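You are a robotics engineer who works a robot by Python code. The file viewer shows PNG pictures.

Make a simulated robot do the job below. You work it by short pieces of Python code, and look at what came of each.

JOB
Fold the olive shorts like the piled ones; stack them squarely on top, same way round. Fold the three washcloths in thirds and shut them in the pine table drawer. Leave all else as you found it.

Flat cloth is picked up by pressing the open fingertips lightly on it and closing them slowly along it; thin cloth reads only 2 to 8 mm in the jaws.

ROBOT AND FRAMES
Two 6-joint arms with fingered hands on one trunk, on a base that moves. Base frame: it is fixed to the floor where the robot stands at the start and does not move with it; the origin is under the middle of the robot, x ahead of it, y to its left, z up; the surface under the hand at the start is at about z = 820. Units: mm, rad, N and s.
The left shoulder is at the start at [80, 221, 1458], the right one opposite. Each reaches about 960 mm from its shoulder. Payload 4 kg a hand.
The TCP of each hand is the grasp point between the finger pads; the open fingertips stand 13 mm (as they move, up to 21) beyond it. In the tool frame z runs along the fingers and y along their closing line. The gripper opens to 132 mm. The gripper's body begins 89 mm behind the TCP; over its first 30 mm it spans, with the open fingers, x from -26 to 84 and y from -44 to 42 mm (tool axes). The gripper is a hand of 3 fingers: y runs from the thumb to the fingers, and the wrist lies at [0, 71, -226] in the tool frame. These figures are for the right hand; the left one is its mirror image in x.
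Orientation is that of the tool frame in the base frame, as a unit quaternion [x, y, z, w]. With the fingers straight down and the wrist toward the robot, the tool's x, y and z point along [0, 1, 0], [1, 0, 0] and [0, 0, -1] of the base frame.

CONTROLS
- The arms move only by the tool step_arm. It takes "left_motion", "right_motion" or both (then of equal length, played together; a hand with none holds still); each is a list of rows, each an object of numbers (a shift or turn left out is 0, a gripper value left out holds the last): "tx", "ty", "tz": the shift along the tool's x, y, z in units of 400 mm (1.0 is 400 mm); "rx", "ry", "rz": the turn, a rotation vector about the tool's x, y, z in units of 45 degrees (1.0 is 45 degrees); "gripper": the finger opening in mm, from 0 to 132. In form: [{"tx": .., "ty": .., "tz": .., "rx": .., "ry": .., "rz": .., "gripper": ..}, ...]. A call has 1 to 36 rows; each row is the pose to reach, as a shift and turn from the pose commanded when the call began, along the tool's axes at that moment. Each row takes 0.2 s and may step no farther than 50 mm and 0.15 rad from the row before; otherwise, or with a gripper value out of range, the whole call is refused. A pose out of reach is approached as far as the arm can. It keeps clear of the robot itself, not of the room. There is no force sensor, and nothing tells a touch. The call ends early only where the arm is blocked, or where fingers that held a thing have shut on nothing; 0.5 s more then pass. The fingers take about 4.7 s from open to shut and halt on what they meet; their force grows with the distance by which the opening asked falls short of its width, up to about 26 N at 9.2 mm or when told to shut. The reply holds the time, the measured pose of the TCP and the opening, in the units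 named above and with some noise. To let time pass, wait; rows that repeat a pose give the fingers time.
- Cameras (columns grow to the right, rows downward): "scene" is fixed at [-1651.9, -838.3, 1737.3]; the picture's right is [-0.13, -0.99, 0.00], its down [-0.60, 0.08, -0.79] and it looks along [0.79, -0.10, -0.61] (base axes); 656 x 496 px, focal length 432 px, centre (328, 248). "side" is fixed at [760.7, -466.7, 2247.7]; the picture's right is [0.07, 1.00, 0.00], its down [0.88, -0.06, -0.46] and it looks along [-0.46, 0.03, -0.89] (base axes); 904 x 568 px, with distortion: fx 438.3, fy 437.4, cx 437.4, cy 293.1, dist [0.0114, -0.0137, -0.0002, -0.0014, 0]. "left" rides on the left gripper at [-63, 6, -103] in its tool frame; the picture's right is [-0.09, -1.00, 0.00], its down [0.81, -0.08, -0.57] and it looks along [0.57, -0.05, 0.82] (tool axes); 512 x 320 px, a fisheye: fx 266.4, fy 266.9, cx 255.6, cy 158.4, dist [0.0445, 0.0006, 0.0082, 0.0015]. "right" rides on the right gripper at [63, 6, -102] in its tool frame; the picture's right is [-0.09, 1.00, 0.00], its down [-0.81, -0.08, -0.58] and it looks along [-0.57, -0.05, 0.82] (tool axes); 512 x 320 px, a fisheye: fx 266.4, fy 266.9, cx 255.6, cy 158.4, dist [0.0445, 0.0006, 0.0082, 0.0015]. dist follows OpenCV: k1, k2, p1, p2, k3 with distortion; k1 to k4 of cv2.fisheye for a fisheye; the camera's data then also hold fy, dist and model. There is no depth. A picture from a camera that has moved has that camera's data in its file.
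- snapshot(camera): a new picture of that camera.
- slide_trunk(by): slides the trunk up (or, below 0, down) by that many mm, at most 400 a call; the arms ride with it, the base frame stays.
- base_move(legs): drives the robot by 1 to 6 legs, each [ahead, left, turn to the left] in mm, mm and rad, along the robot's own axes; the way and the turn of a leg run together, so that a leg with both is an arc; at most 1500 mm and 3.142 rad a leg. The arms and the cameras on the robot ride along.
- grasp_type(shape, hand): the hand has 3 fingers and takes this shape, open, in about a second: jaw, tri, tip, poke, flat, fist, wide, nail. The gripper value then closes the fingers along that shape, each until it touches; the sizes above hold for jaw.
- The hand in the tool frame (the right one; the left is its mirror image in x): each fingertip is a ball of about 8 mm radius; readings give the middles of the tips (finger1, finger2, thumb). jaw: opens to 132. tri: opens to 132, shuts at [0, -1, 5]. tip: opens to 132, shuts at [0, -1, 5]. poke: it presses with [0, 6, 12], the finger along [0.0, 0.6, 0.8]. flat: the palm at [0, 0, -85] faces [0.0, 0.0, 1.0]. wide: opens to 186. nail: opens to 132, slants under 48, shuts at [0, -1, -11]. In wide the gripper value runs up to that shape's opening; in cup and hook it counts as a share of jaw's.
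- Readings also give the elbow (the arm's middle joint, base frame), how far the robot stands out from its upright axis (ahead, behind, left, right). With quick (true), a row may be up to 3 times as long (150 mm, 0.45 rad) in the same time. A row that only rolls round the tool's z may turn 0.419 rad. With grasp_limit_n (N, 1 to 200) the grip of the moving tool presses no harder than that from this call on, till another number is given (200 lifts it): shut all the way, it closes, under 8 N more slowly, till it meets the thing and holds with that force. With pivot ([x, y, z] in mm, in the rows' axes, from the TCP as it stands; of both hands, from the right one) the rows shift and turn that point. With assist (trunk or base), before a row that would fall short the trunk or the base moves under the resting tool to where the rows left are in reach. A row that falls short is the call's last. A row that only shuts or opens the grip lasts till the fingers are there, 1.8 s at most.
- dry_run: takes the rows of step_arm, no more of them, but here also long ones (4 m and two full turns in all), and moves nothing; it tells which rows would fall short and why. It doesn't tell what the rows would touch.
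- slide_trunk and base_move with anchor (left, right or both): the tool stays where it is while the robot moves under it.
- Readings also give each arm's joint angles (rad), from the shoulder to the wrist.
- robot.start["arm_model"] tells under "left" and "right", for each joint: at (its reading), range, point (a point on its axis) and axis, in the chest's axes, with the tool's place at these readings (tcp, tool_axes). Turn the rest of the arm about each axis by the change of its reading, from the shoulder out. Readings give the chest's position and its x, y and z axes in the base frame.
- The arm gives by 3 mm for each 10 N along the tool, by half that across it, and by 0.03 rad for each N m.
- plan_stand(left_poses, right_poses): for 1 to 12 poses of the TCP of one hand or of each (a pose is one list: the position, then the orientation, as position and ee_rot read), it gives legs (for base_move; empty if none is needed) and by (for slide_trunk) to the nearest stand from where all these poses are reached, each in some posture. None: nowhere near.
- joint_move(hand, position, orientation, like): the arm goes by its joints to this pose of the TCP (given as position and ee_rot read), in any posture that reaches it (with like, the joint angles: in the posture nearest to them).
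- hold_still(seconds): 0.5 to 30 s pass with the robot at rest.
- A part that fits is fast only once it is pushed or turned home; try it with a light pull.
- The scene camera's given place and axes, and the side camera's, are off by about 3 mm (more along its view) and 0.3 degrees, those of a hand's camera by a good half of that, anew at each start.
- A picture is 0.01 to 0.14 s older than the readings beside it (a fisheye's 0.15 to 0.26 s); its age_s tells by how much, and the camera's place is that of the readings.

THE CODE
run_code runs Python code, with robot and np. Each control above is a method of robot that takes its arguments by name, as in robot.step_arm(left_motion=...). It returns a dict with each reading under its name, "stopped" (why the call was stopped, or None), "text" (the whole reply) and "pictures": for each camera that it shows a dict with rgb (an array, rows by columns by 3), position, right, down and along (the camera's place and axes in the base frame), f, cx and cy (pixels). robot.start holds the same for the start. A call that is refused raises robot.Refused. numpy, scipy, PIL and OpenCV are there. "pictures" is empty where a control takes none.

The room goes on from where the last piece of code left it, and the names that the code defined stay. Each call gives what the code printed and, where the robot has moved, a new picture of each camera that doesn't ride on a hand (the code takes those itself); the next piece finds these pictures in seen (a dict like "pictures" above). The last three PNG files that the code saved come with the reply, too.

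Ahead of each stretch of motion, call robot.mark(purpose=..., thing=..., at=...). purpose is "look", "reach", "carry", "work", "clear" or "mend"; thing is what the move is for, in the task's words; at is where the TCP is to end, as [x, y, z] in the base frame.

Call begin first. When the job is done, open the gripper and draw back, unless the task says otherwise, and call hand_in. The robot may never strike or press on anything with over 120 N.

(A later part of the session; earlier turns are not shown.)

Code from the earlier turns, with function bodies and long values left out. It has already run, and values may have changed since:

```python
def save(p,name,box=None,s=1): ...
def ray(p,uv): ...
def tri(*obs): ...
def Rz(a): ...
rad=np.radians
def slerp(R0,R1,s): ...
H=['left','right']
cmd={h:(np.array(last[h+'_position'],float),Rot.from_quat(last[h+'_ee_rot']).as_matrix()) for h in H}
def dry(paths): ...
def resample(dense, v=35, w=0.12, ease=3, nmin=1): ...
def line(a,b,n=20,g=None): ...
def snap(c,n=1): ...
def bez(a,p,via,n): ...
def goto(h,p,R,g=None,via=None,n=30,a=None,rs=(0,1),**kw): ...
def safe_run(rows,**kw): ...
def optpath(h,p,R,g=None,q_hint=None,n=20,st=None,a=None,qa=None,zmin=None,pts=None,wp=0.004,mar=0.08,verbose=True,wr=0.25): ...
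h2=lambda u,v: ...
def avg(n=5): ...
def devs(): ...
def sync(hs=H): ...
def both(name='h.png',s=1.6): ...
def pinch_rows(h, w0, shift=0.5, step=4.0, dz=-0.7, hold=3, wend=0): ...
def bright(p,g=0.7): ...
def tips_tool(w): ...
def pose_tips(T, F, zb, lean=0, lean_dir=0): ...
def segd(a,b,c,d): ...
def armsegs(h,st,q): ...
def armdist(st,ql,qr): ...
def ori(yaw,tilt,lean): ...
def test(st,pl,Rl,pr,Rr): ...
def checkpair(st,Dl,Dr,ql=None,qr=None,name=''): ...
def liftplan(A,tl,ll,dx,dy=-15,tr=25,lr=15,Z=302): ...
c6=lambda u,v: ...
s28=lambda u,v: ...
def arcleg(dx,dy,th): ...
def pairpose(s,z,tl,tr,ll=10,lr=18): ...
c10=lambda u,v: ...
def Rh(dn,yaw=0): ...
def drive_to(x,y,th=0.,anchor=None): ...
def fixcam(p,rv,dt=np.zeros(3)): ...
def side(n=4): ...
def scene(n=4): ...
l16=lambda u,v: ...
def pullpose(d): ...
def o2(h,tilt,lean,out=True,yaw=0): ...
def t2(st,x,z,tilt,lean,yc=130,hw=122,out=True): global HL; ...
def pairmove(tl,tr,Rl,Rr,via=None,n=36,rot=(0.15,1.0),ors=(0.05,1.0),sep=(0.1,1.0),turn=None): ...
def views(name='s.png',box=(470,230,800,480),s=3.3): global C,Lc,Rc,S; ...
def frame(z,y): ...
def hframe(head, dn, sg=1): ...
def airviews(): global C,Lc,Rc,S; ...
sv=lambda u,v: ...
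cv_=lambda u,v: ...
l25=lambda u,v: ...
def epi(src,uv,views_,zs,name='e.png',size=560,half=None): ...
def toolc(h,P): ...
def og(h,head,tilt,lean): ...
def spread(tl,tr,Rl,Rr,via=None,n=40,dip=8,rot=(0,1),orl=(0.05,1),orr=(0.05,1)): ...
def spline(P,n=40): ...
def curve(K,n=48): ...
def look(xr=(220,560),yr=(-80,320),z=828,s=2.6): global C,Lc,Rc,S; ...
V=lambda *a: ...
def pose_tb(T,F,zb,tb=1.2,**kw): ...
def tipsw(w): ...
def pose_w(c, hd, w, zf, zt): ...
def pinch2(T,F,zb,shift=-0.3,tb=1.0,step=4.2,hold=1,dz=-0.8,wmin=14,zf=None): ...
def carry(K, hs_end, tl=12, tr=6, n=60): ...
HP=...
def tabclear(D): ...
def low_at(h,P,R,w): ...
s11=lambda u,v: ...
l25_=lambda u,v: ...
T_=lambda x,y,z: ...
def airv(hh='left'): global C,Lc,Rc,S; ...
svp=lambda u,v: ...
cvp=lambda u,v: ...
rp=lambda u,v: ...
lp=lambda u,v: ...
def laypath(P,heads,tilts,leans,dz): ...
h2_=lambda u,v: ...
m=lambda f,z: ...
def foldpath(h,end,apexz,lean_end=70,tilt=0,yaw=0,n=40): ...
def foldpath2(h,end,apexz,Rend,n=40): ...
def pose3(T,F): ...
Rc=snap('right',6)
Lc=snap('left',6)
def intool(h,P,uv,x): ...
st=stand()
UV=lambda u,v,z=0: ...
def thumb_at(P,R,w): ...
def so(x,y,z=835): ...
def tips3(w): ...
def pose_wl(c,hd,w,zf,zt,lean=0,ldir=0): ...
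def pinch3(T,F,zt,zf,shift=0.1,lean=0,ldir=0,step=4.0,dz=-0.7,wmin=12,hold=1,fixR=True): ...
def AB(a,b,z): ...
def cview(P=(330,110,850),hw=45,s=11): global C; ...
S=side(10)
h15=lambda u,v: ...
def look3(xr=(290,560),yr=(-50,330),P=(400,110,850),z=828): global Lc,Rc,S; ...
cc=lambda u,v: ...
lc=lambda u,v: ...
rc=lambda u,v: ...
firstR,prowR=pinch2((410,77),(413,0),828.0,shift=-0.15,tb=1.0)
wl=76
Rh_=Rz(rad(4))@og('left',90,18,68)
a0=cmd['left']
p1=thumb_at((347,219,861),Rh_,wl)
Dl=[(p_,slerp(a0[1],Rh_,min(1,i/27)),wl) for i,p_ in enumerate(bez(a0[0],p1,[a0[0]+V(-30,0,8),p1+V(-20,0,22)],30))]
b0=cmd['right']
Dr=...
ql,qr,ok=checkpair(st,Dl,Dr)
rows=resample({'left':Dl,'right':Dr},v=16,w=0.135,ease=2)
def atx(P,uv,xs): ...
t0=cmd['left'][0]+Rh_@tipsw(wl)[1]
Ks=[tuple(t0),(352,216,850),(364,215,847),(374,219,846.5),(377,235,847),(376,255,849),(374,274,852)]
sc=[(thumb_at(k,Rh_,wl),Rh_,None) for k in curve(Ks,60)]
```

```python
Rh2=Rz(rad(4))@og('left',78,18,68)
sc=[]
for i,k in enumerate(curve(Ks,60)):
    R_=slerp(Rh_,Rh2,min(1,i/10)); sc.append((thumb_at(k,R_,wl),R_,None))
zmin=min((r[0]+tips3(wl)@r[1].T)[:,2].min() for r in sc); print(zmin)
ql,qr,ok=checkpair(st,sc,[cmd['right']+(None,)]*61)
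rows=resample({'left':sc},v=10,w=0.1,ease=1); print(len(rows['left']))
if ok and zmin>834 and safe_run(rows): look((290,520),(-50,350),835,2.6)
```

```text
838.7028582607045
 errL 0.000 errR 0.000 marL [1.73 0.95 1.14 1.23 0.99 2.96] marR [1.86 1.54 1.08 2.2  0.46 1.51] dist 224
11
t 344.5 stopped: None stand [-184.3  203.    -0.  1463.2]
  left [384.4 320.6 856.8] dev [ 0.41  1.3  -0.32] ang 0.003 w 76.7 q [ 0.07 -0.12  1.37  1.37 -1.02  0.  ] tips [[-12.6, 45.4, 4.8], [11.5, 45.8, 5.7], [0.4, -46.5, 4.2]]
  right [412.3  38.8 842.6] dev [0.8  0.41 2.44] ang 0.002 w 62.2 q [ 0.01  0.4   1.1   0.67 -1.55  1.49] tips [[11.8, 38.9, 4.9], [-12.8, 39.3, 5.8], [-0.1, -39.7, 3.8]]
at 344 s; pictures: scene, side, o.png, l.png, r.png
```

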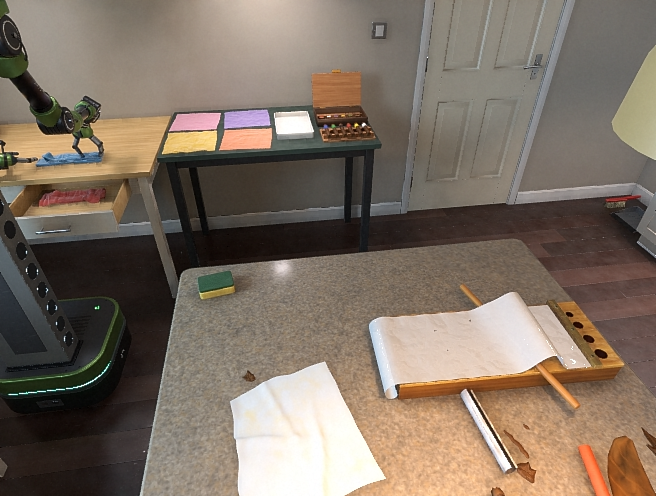

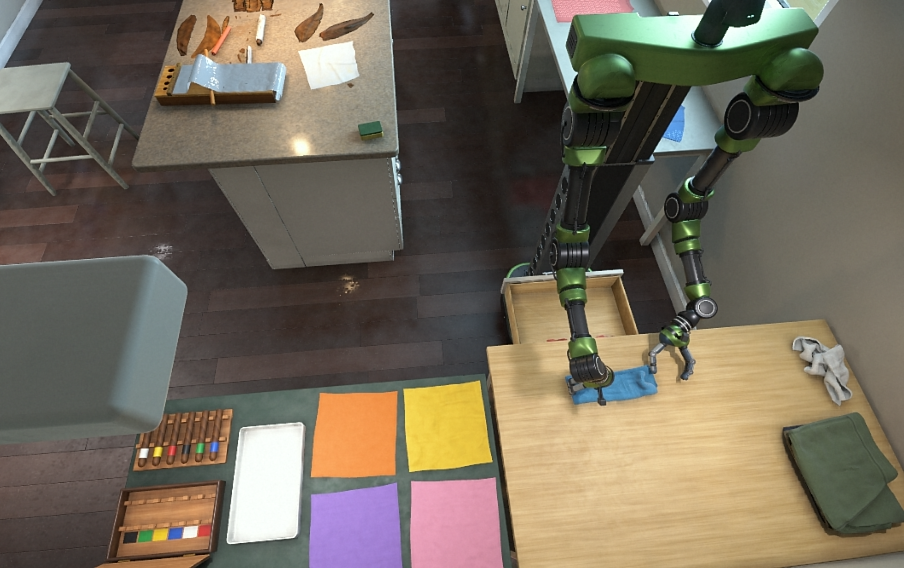

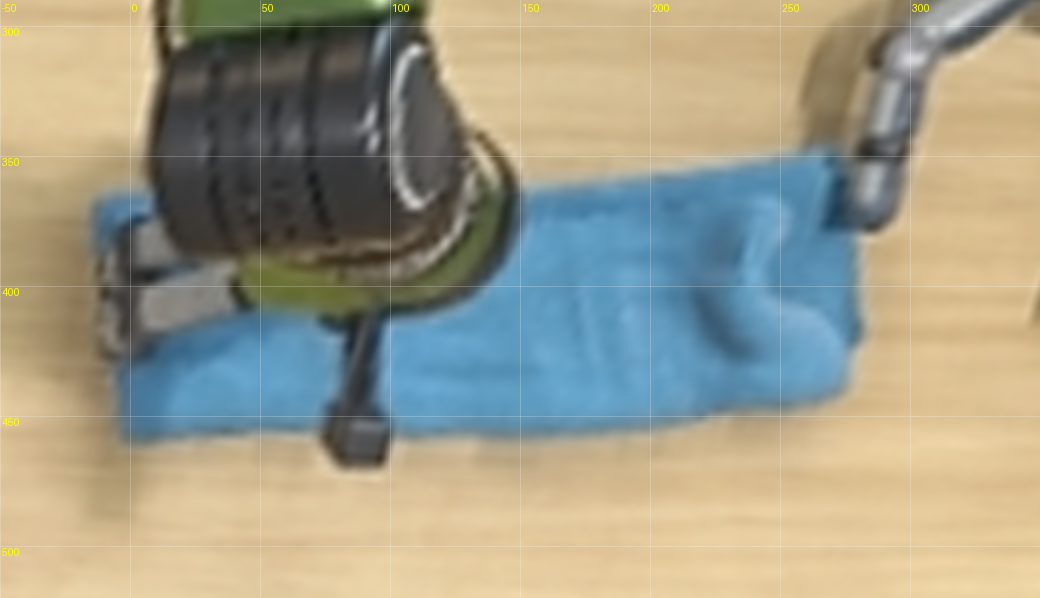

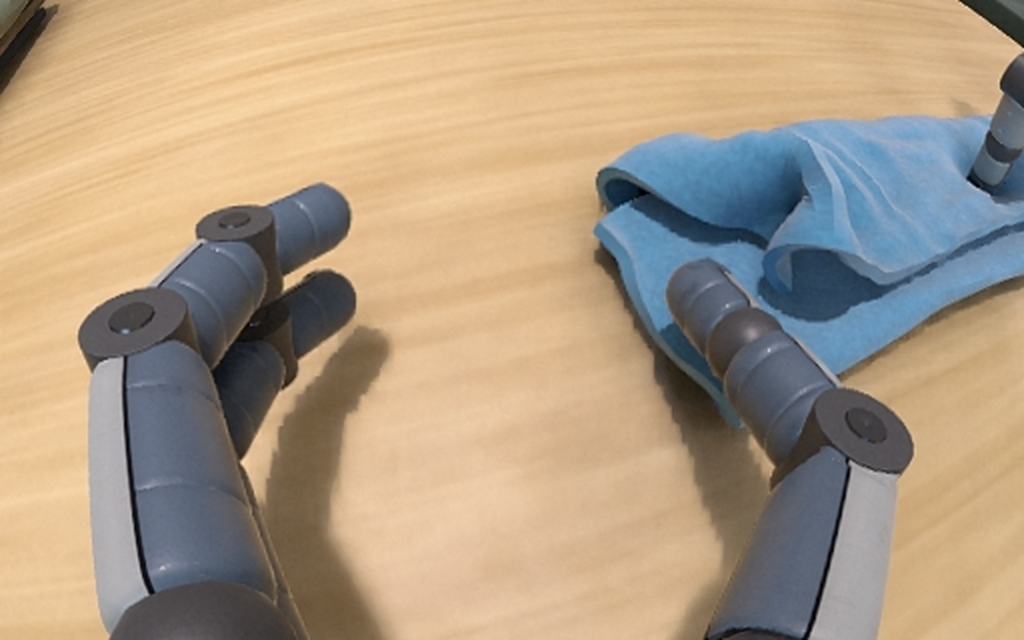

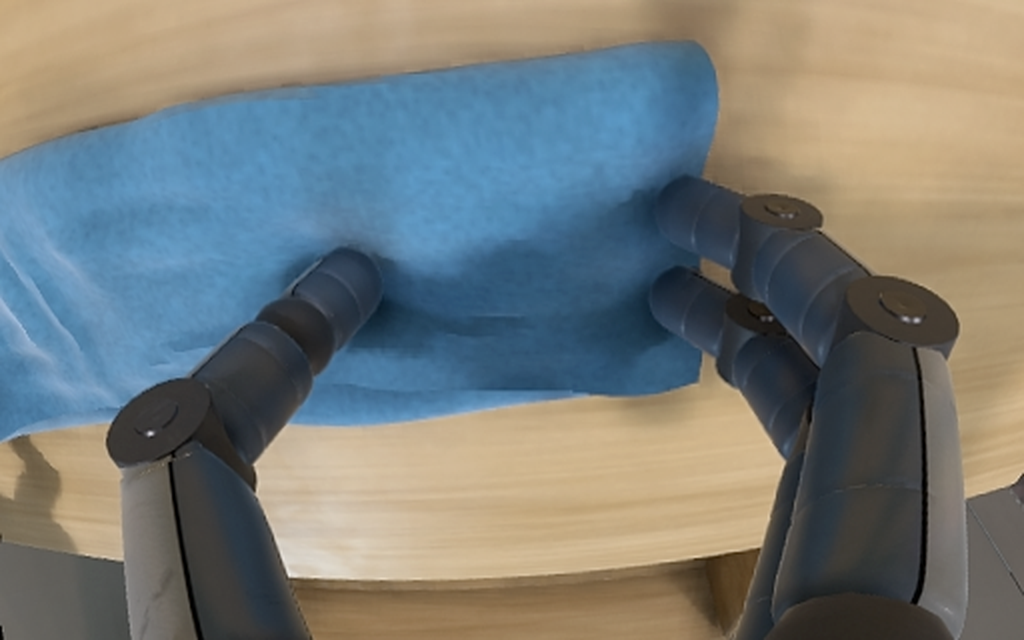

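```python
firstL,prowL=pinch2((402,191),(398,268),828.0,shift=-0.15,tb=1.0); wl=firstL[2]; print(wl)
def PL(cx,cy,zf,zt,ln): return pose_wl((cx,cy),93,wl,zf,zt,ln,0)+(wl,)
k0=PL(404,211,862,876,-6); k1=PL(404,211,838,853,-8); k2=PL(404,213,829.8,846,-8); k3=PL(400,229.5,829.5,842,-6); k4=firstL
a0=cmd['left']
D1=[(p_,slerp(a0[1],k0[1],min(1,i/28)),wl) for i,p_ in enumerate(bez(a0[0],k0[0],[a0[0]+V(-5,5,35),k0[0]+V(-4,8,35)],30))]
D1+=line(k0[:2],k1[:2],8,wl)[1:]
r1=resample({'left':D1},v=20,w=0.135,ease=2)['left']
print([(r[0]+tips3(66)@r[1].T)[:,2].min().round().tolist() for r in r1],[(r[0]+tips3(66)@r[1].T)[2].round().tolist() for r in r1])
r2=line(k1[:2],k2[:2],2,wl)[1:]+line(k2[:2],k3[:2],4,wl)[1:]+line(k3[:2],k4[:2],3,wl)[1:]
ql,qr,ok=checkpair(st,r1+r2,[cmd['right']+(None,)]*len(r1+r2))
robot.mark(purpose='reach',thing='blue washcloth: ends of the folded strip',at=[float(x) for x in k4[0]])
if ok and safe_run({'left':r1+r2}): look((290,520),(-50,350),835,2.6)
```

```text
60.60382610480494
[851.0, 858.0, 865.0, 871.0, 877.0, 881.0, 884.0, 885.0, 885.0, 882.0, 875.0, 855.0, 846.0] [[375.0, 279.0, 858.0], [376.0, 275.0, 868.0], [377.0, 267.0, 877.0], [379.0, 257.0, 885.0], [383.0, 244.0, 891.0], [386.0, 230.0, 896.0], [390.0, 216.0, 900.0], [394.0, 202.0, 901.0], [398.0, 190.0, 900.0], [402.0, 180.0, 896.0], [405.0, 172.0, 889.0], [406.0, 170.0, 871.0], [406.0, 170.0, 861.0]]
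 errL 0.000 errR 0.000 marL [1.62 1.01 0.91 1.56 0.54 1.2 ] marR [1.86 1.54 1.08 2.2  0.46 1.51] dist 173
t 349.6 stopped: None stand [-184.4  203.    -0.  1463.3]
  left [400.2 229.6 841.6] dev [ 0.21 -0.01  1.44] ang 0.006 w 60.2 q [-0.25  0.39  1.11  0.66 -1.33  1.76] tips [[-11.7, 39.3, 4.9], [11.4, 37.4, 5.2], [0.2, -38.6, 4.1]]
  right [412.1  38.9 842.5] dev [0.6  0.51 2.34] ang 0.004 w 62.2 q [ 0.01  0.4   1.1   0.67 -1.55  1.49] tips [[11.8, 38.9, 4.9], [-11.8, 39.3, 4.6], [-0.1, -39.7, 3.8]]
at 350 s; pictures: scene, side, o.png, l.png, r.png
```

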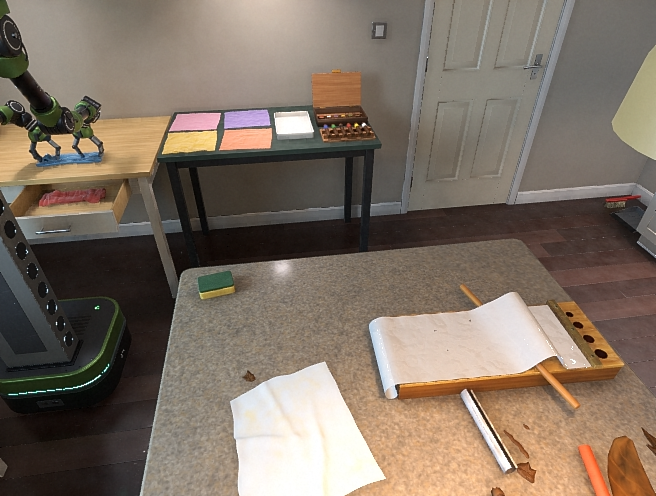

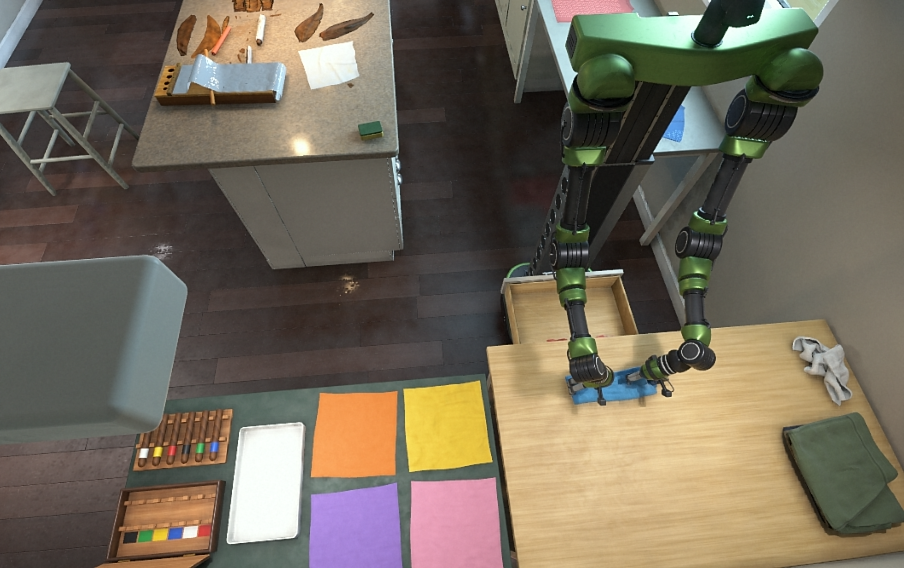

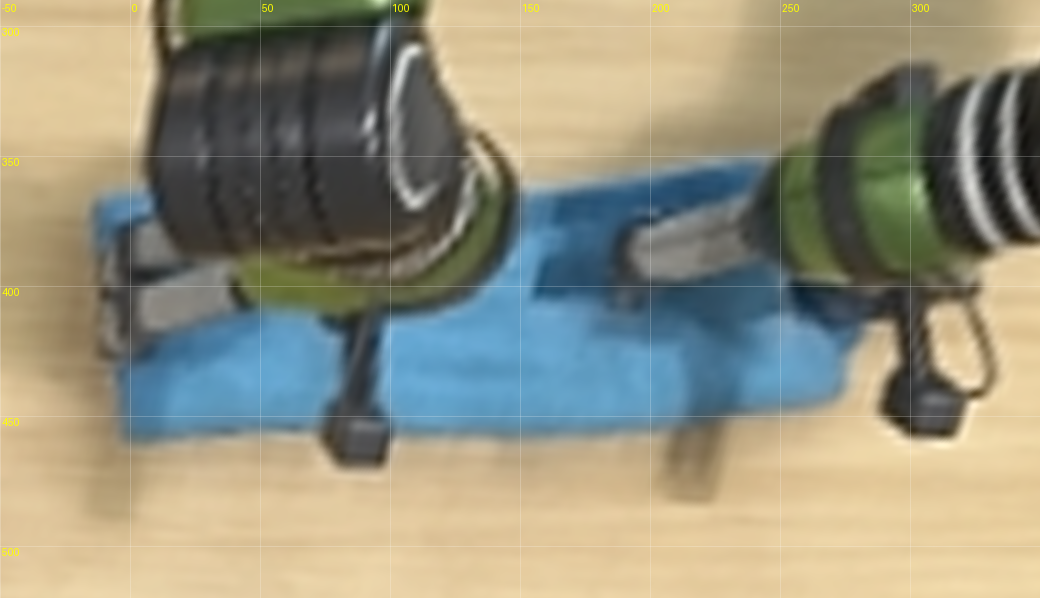

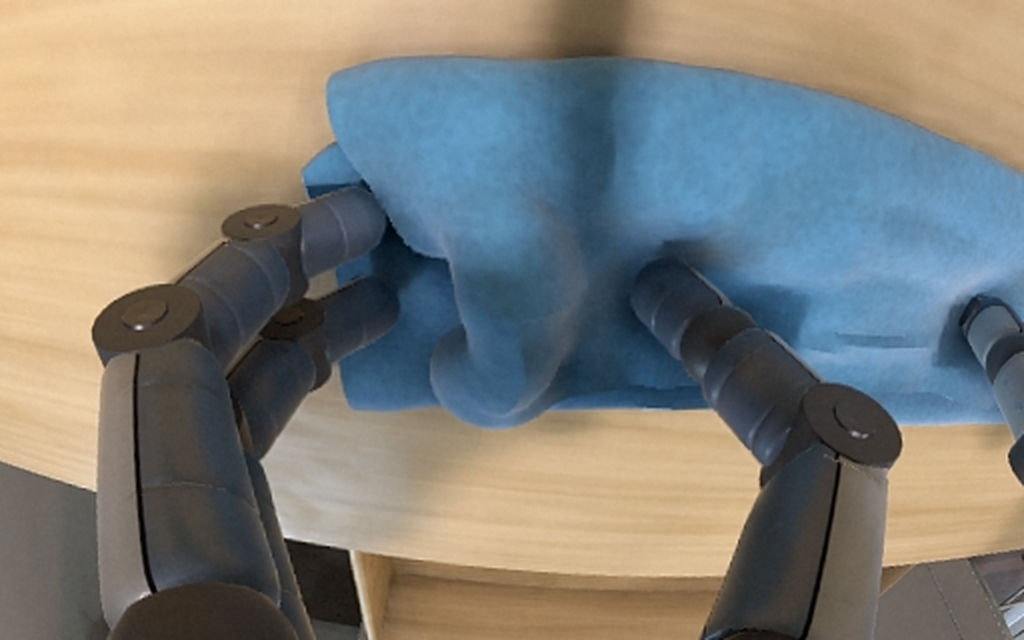

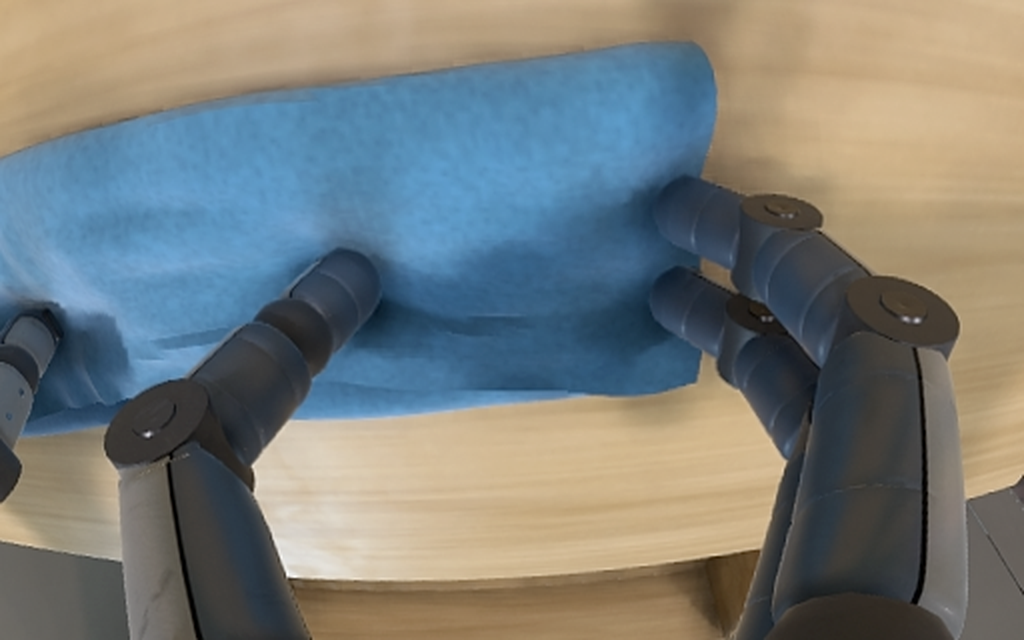

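```python
fR,prR=pinch2((410,77),(413,0),828.6,shift=-0.36,tb=0,zf=827.4,dz=-0.5)
fL,prL=pinch2((402,191),(398,268),828.6,shift=-0.36,tb=0,zf=824.2,dz=-0.5)
rows={'left':[(fL[0],fL[1],None)]+prL,'right':[(fR[0],fR[1],None)]+prR}
if safe_run(rows): look((290,520),(-50,350),835,2.6)
```

```text
t 353.6 stopped: None stand [-184.4  203.    -0.  1463.3]
  left [401.3 214.9 837.7] dev [0.45 1.75 1.63] ang 0.005 w 19.0 q [-0.24  0.4   1.07  0.76 -1.29  1.71] tips [[-11.2, 14.5, 2.6], [12.2, 12.6, 3.4], [-0.2, -10.2, 0.1]]
  right [411.2  55.4 839.5] dev [0.35 0.33 1.8 ] ang 0.007 w 19.3 q [-0.02  0.4   1.1   0.66 -1.52  1.51] tips [[12.2, 14.0, 3.1], [-11.8, 14.6, 3.5], [0.1, -11.4, 0.0]]
at 354 s; pictures: scene, side, o.png, l.png, r.png
```

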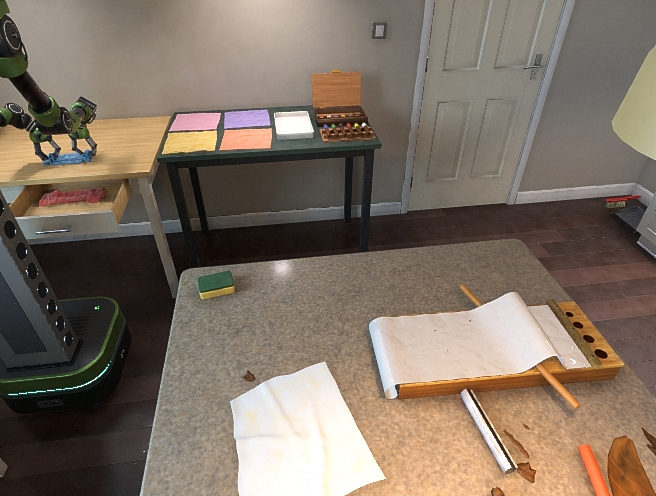

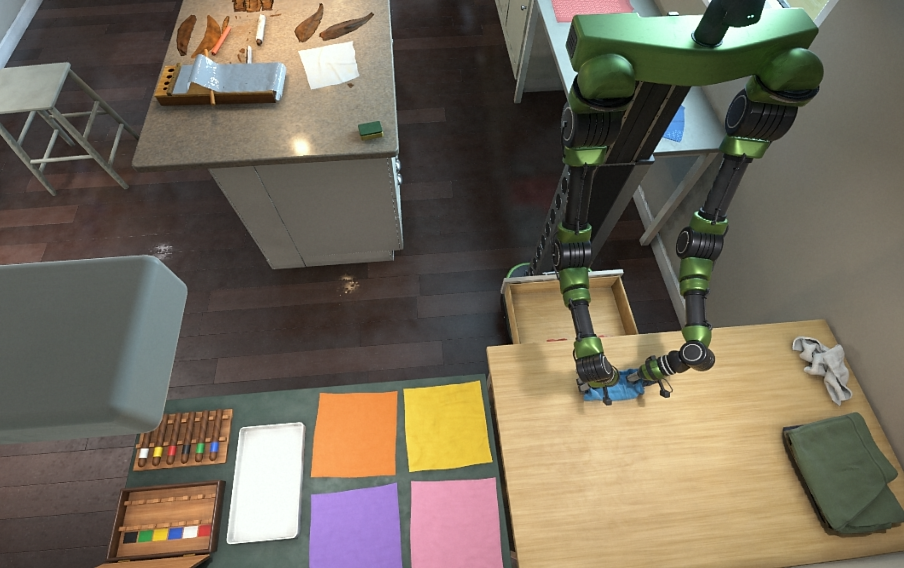

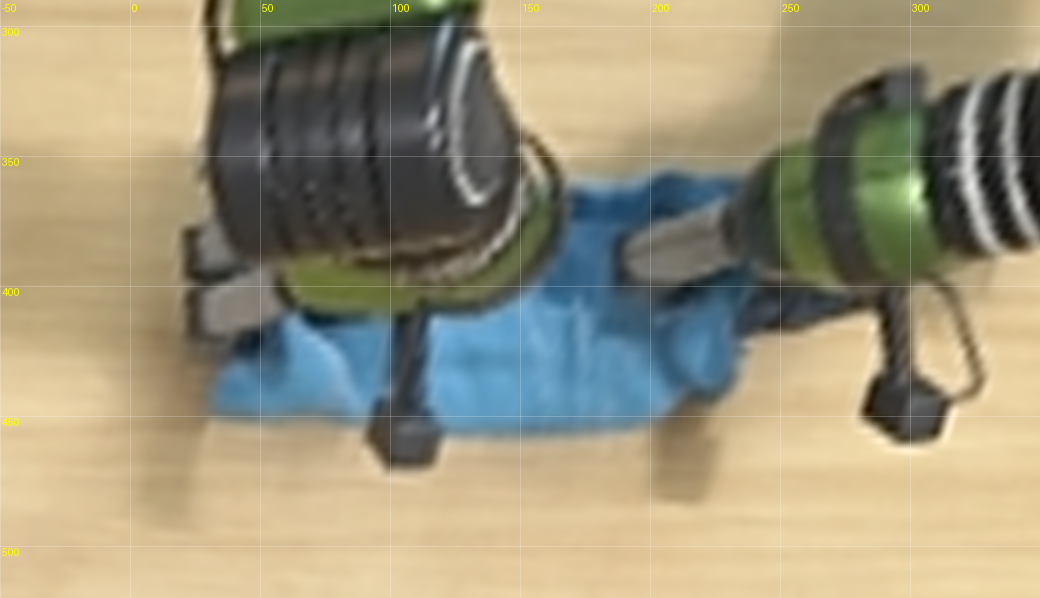

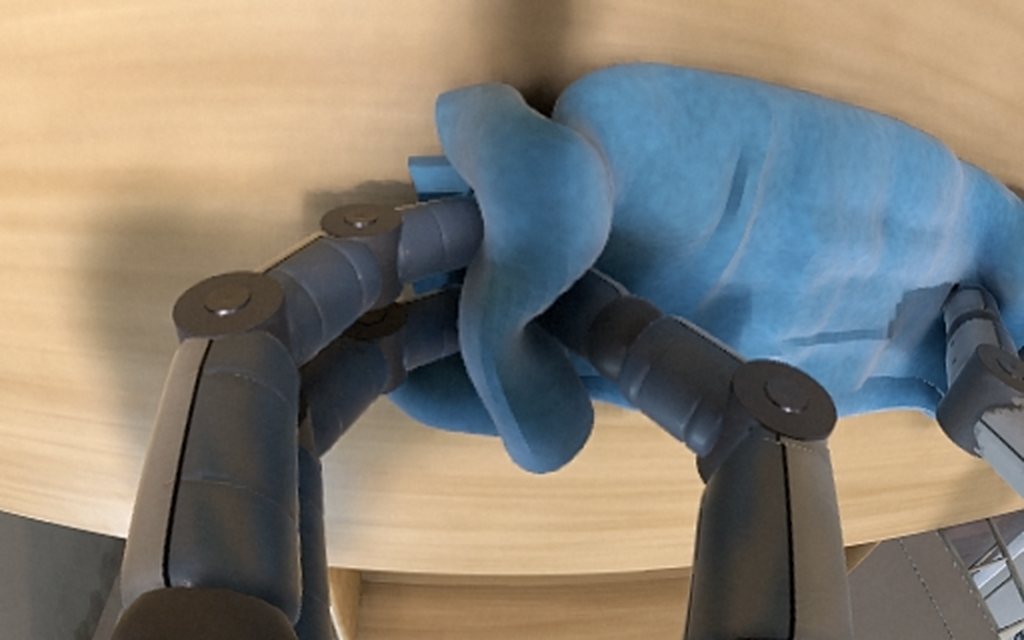

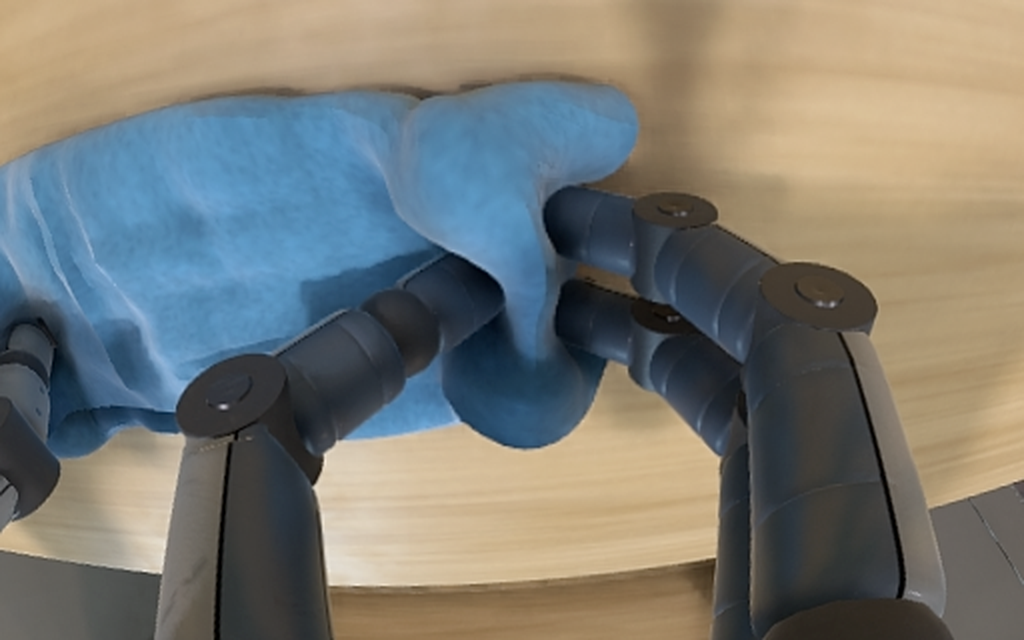

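```python
K=[(398,134,872,0,.08),(335,127,893,2,.35),(235,118,893,6,.75),(160,113,850,11,1),(141,112,785,13,1),(139,112,726,13,1)]
D=carry(K,79,tl=6,tr=0)
ql,qr,ok=checkpair(st,D['left'],D['right']); print(tabclear(D),qr)
rows=resample(D,v=32,w=0.1,ease=4); print(len(rows['left']))
print(dry(rows))
print(HP)
```

```text
errL 0.001 errR 0.001 marL [1.24 0.79 0.63 2.03 0.58 1.07] marR [1.77 0.68 0.54 2.08 0.29 1.35] dist 158
(np.float64(31.3), np.float64(111.2)) [ 0.1  -0.41  1.62  0.78 -1.2   1.1 ]
17
every row is in reach
left fingertips at the last pose, as now bent (base frame): [[151.0, 206.0, 724.0], [127.0, 205.0, 719.0], [138.0, 182.0, 727.0]]
right fingertips at the last pose, as now bent (base frame): [[153.0, 20.0, 725.0], [130.0, 20.0, 720.0], [141.0, 45.0, 725.0]]
[[  21.    5.]
 [  28.  -45.]
 [  28.  -89.]
 [  56.  -89.]
 [  84.  -89.]
 [  84. -119.]
 [  45. -226.]
 [ -21.    5.]
 [ -28.  -89.]
 [ -28. -119.]
 [ -50. -226.]]
at 354 s; pictures: scene, side
```

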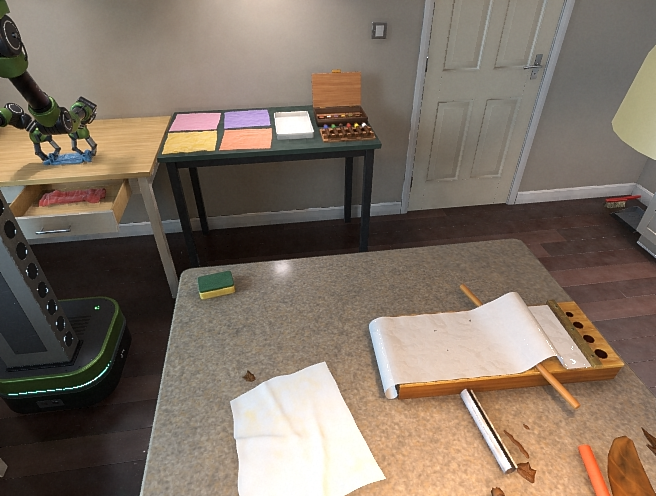

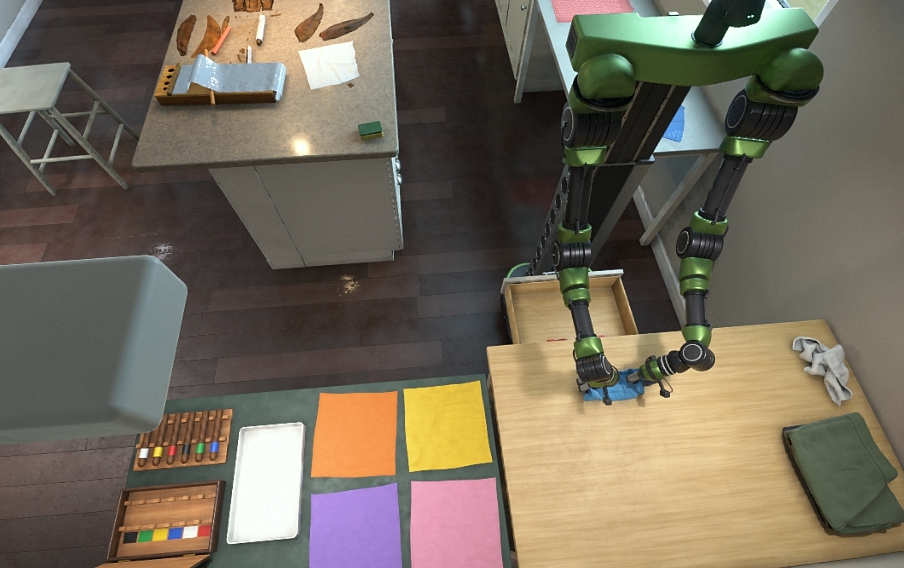

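```python
K=[(398,134,872,0,.08),(335,127,893,2,.35),(235,118,893,5,.75),(160,113,850,8,1),(141,112,785,8,1),(139,112,724,7,1)]
D=carry(K,79,tl=6,tr=0)
ql,qr,ok=checkpair(st,D['left'],D['right']); print(tabclear(D))
rows=resample(D,v=32,w=0.1,ease=4)
robot.mark(purpose='carry',thing='blue washcloth into the drawer',at=[139.,112.,724.])
if ok and min(tabclear(D))>14 and safe_run(rows): look((-60,280),(-140,330),705,2.2)
```

```text
errL 0.001 errR 0.001 marL [1.29 0.82 0.64 2.02 0.58 1.06] marR [1.78 0.72 0.55 2.12 0.29 1.35] dist 158
(np.float64(18.5), np.float64(120.3))
t 358.2 stopped: None stand [-184.4  203.    -0.  1463.2]
  left [137.8 192.5 724.2] dev [-0.1   1.51  0.2 ] ang 0.004 w 16.2 q [-0.56 -0.24  1.47  0.84 -0.85  1.62] tips [[-11.1, 11.9, 4.1], [11.6, 11.9, 3.7], [-0.1, -11.1, 0.3]]
  right [140.3  33.6 724. ] dev [0.2  0.59 0.  ] ang 0.003 w 18.8 q [ 0.09 -0.34  1.58  0.74 -1.28  1.2 ] tips [[11.7, 12.3, 3.2], [-11.9, 13.3, 2.8], [0.1, -11.4, 0.0]]
at 358 s; pictures: scene, side, o.png, l.png, r.png
```

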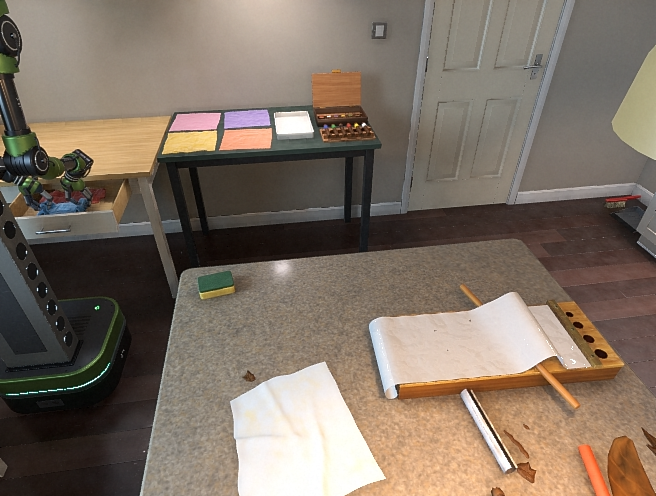

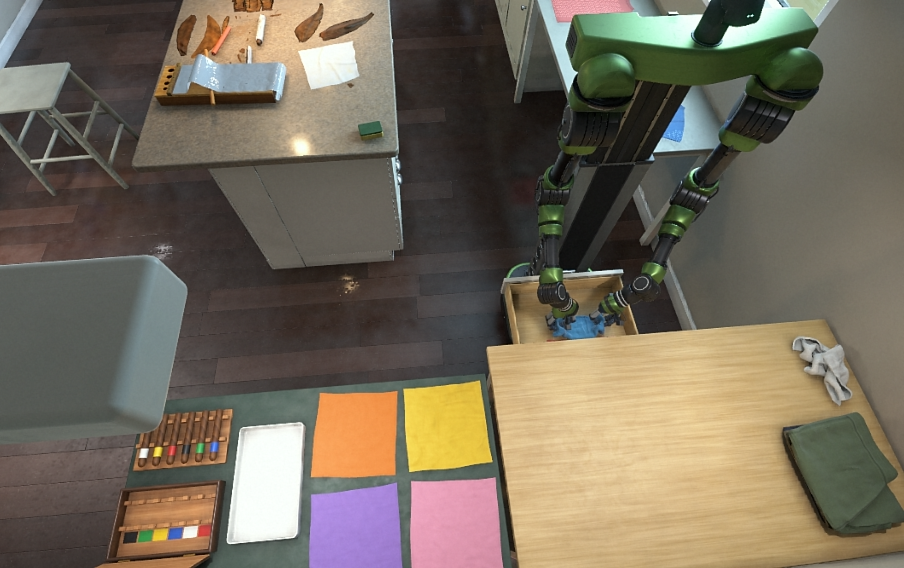

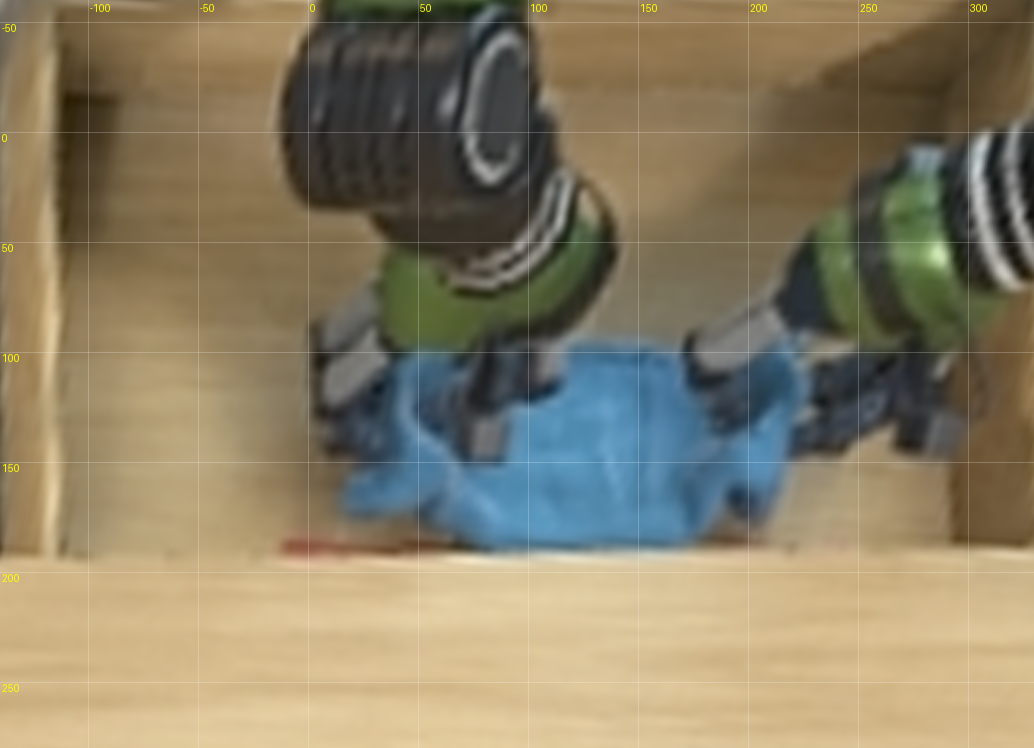

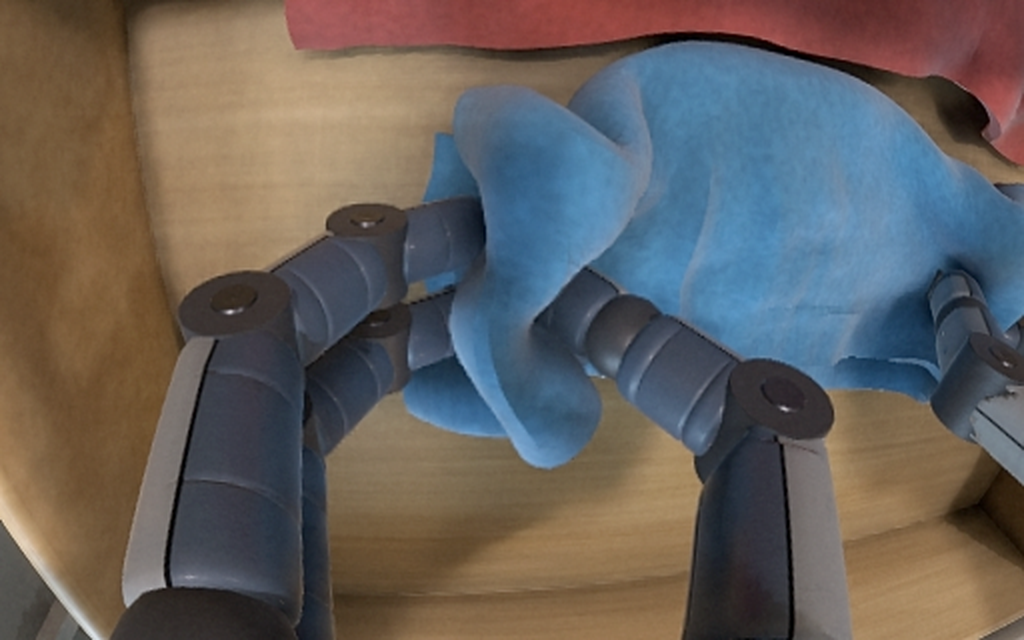

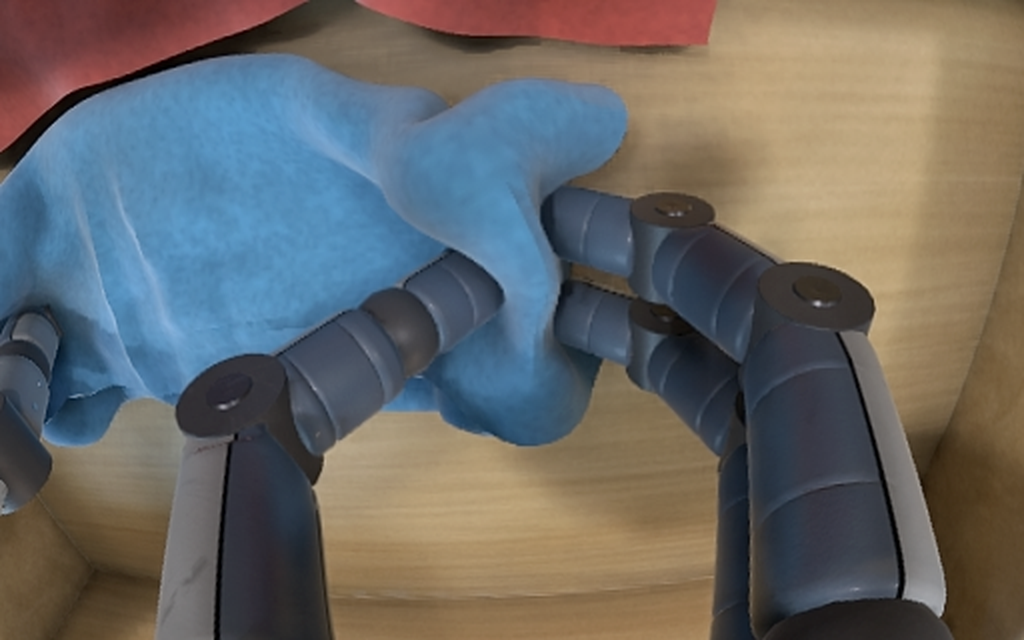

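```python
rows={}
for h in H:
    p,R=cmd[h]; rows[h]=[(p+V(0,0,-3),R,None),(p+V(0,0,-4),R,24),(p+V(0,0,-3),R,30),(p+V(0,0,-2),R,36),(p+V(0,0,-2),R,38),(p+V(0,0,-2),R,38)]
if safe_run(rows): look((40,240),(-80,300),705,2.6)
```

```text
t 360.3 stopped: None stand [-184.3  203.    -0.  1463.2]
  left [138.1 192.6 722.2] dev [0.2  1.61 0.2 ] ang 0.004 w 26.3 q [-0.56 -0.24  1.46  0.85 -0.84  1.62] tips [[-11.7, 16.0, 3.1], [12.0, 13.7, 2.5], [0.0, -18.8, 1.7]]
  right [140.8  33.4 721.2] dev [ 0.7   0.39 -0.8 ] ang 0.004 w 28.0 q [ 0.09 -0.34  1.56  0.74 -1.28  1.19] tips [[12.6, 15.3, 3.2], [-11.8, 16.2, 2.8], [0.2, -17.5, 0.9]]
at 361 s; pictures: scene, side, o.png, l.png, r.png
```

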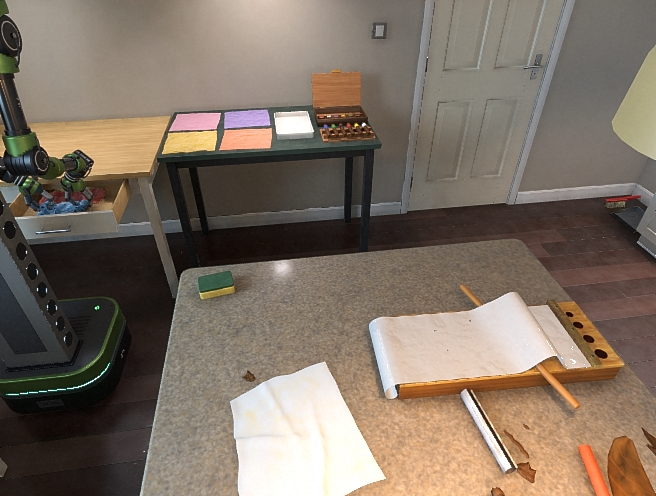

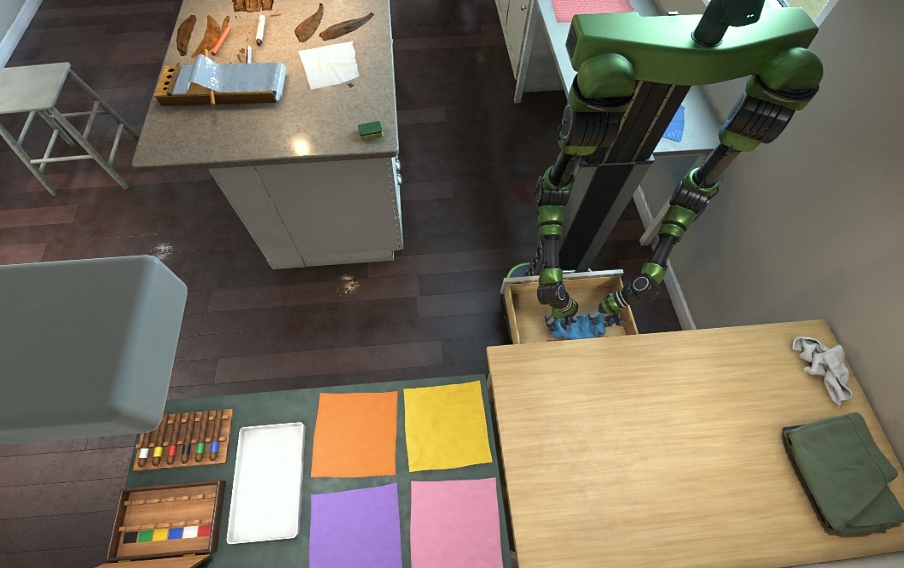

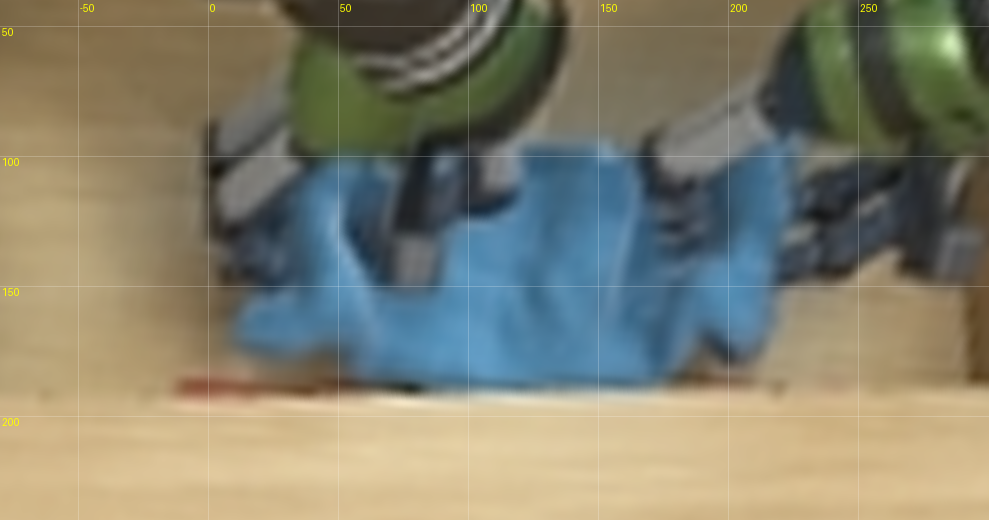

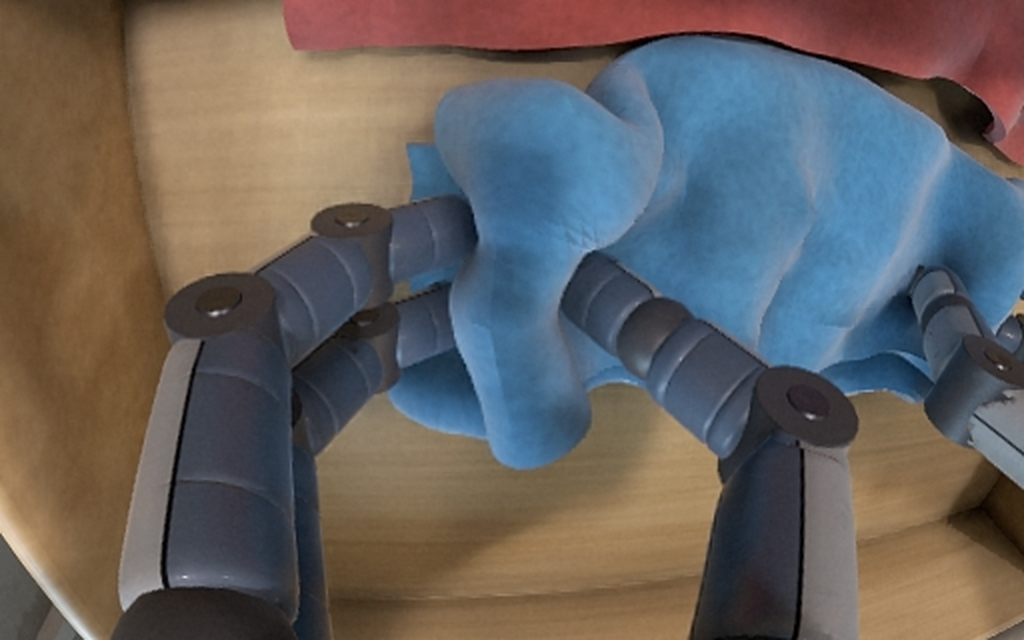

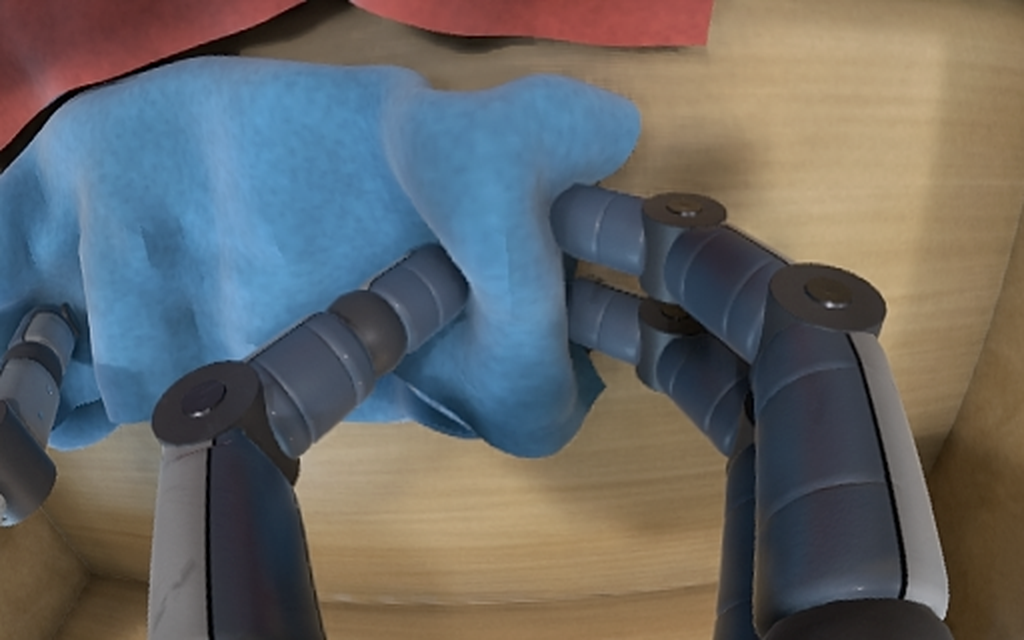

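```python
rows={}
for h,sg in (('left',1),('right',-1)):
    p,R=cmd[h]; rr=[]
    for dy,dz,w_ in ((4,2,42),(7,3,46),(10,4,50),(13,6,55),(16,10,60),(17,18,64),(17,30,66),(17,42,66),(17,48,66)):
        rr.append((p+V(0,sg*dy,dz),R,w_))
    rows[h]=rr
if safe_run(rows): look((40,240),(-80,300),705,2.6)
```

```text
t 362.9 stopped: None stand [-184.4  203.    -0.  1463.2]
  left [137.5 209.6 769.7] dev [-0.4   1.61 -0.3 ] ang 0.004 w 65.0 q [-0.51 -0.31  1.67  0.79 -0.98  1.7 ] tips [[-12.5, 40.2, 4.6], [12.1, 39.5, 5.1], [1.1, -41.6, 4.0]]
  right [140.8  16.3 769. ] dev [ 0.7   0.29 -1.  ] ang 0.003 w 65.8 q [ 0.16 -0.38  1.74  0.72 -1.43  1.23] tips [[12.3, 40.9, 4.4], [-12.2, 41.2, 4.5], [0.0, -42.1, 4.0]]
at 363 s; pictures: scene, side, o.png, l.png, r.png
```

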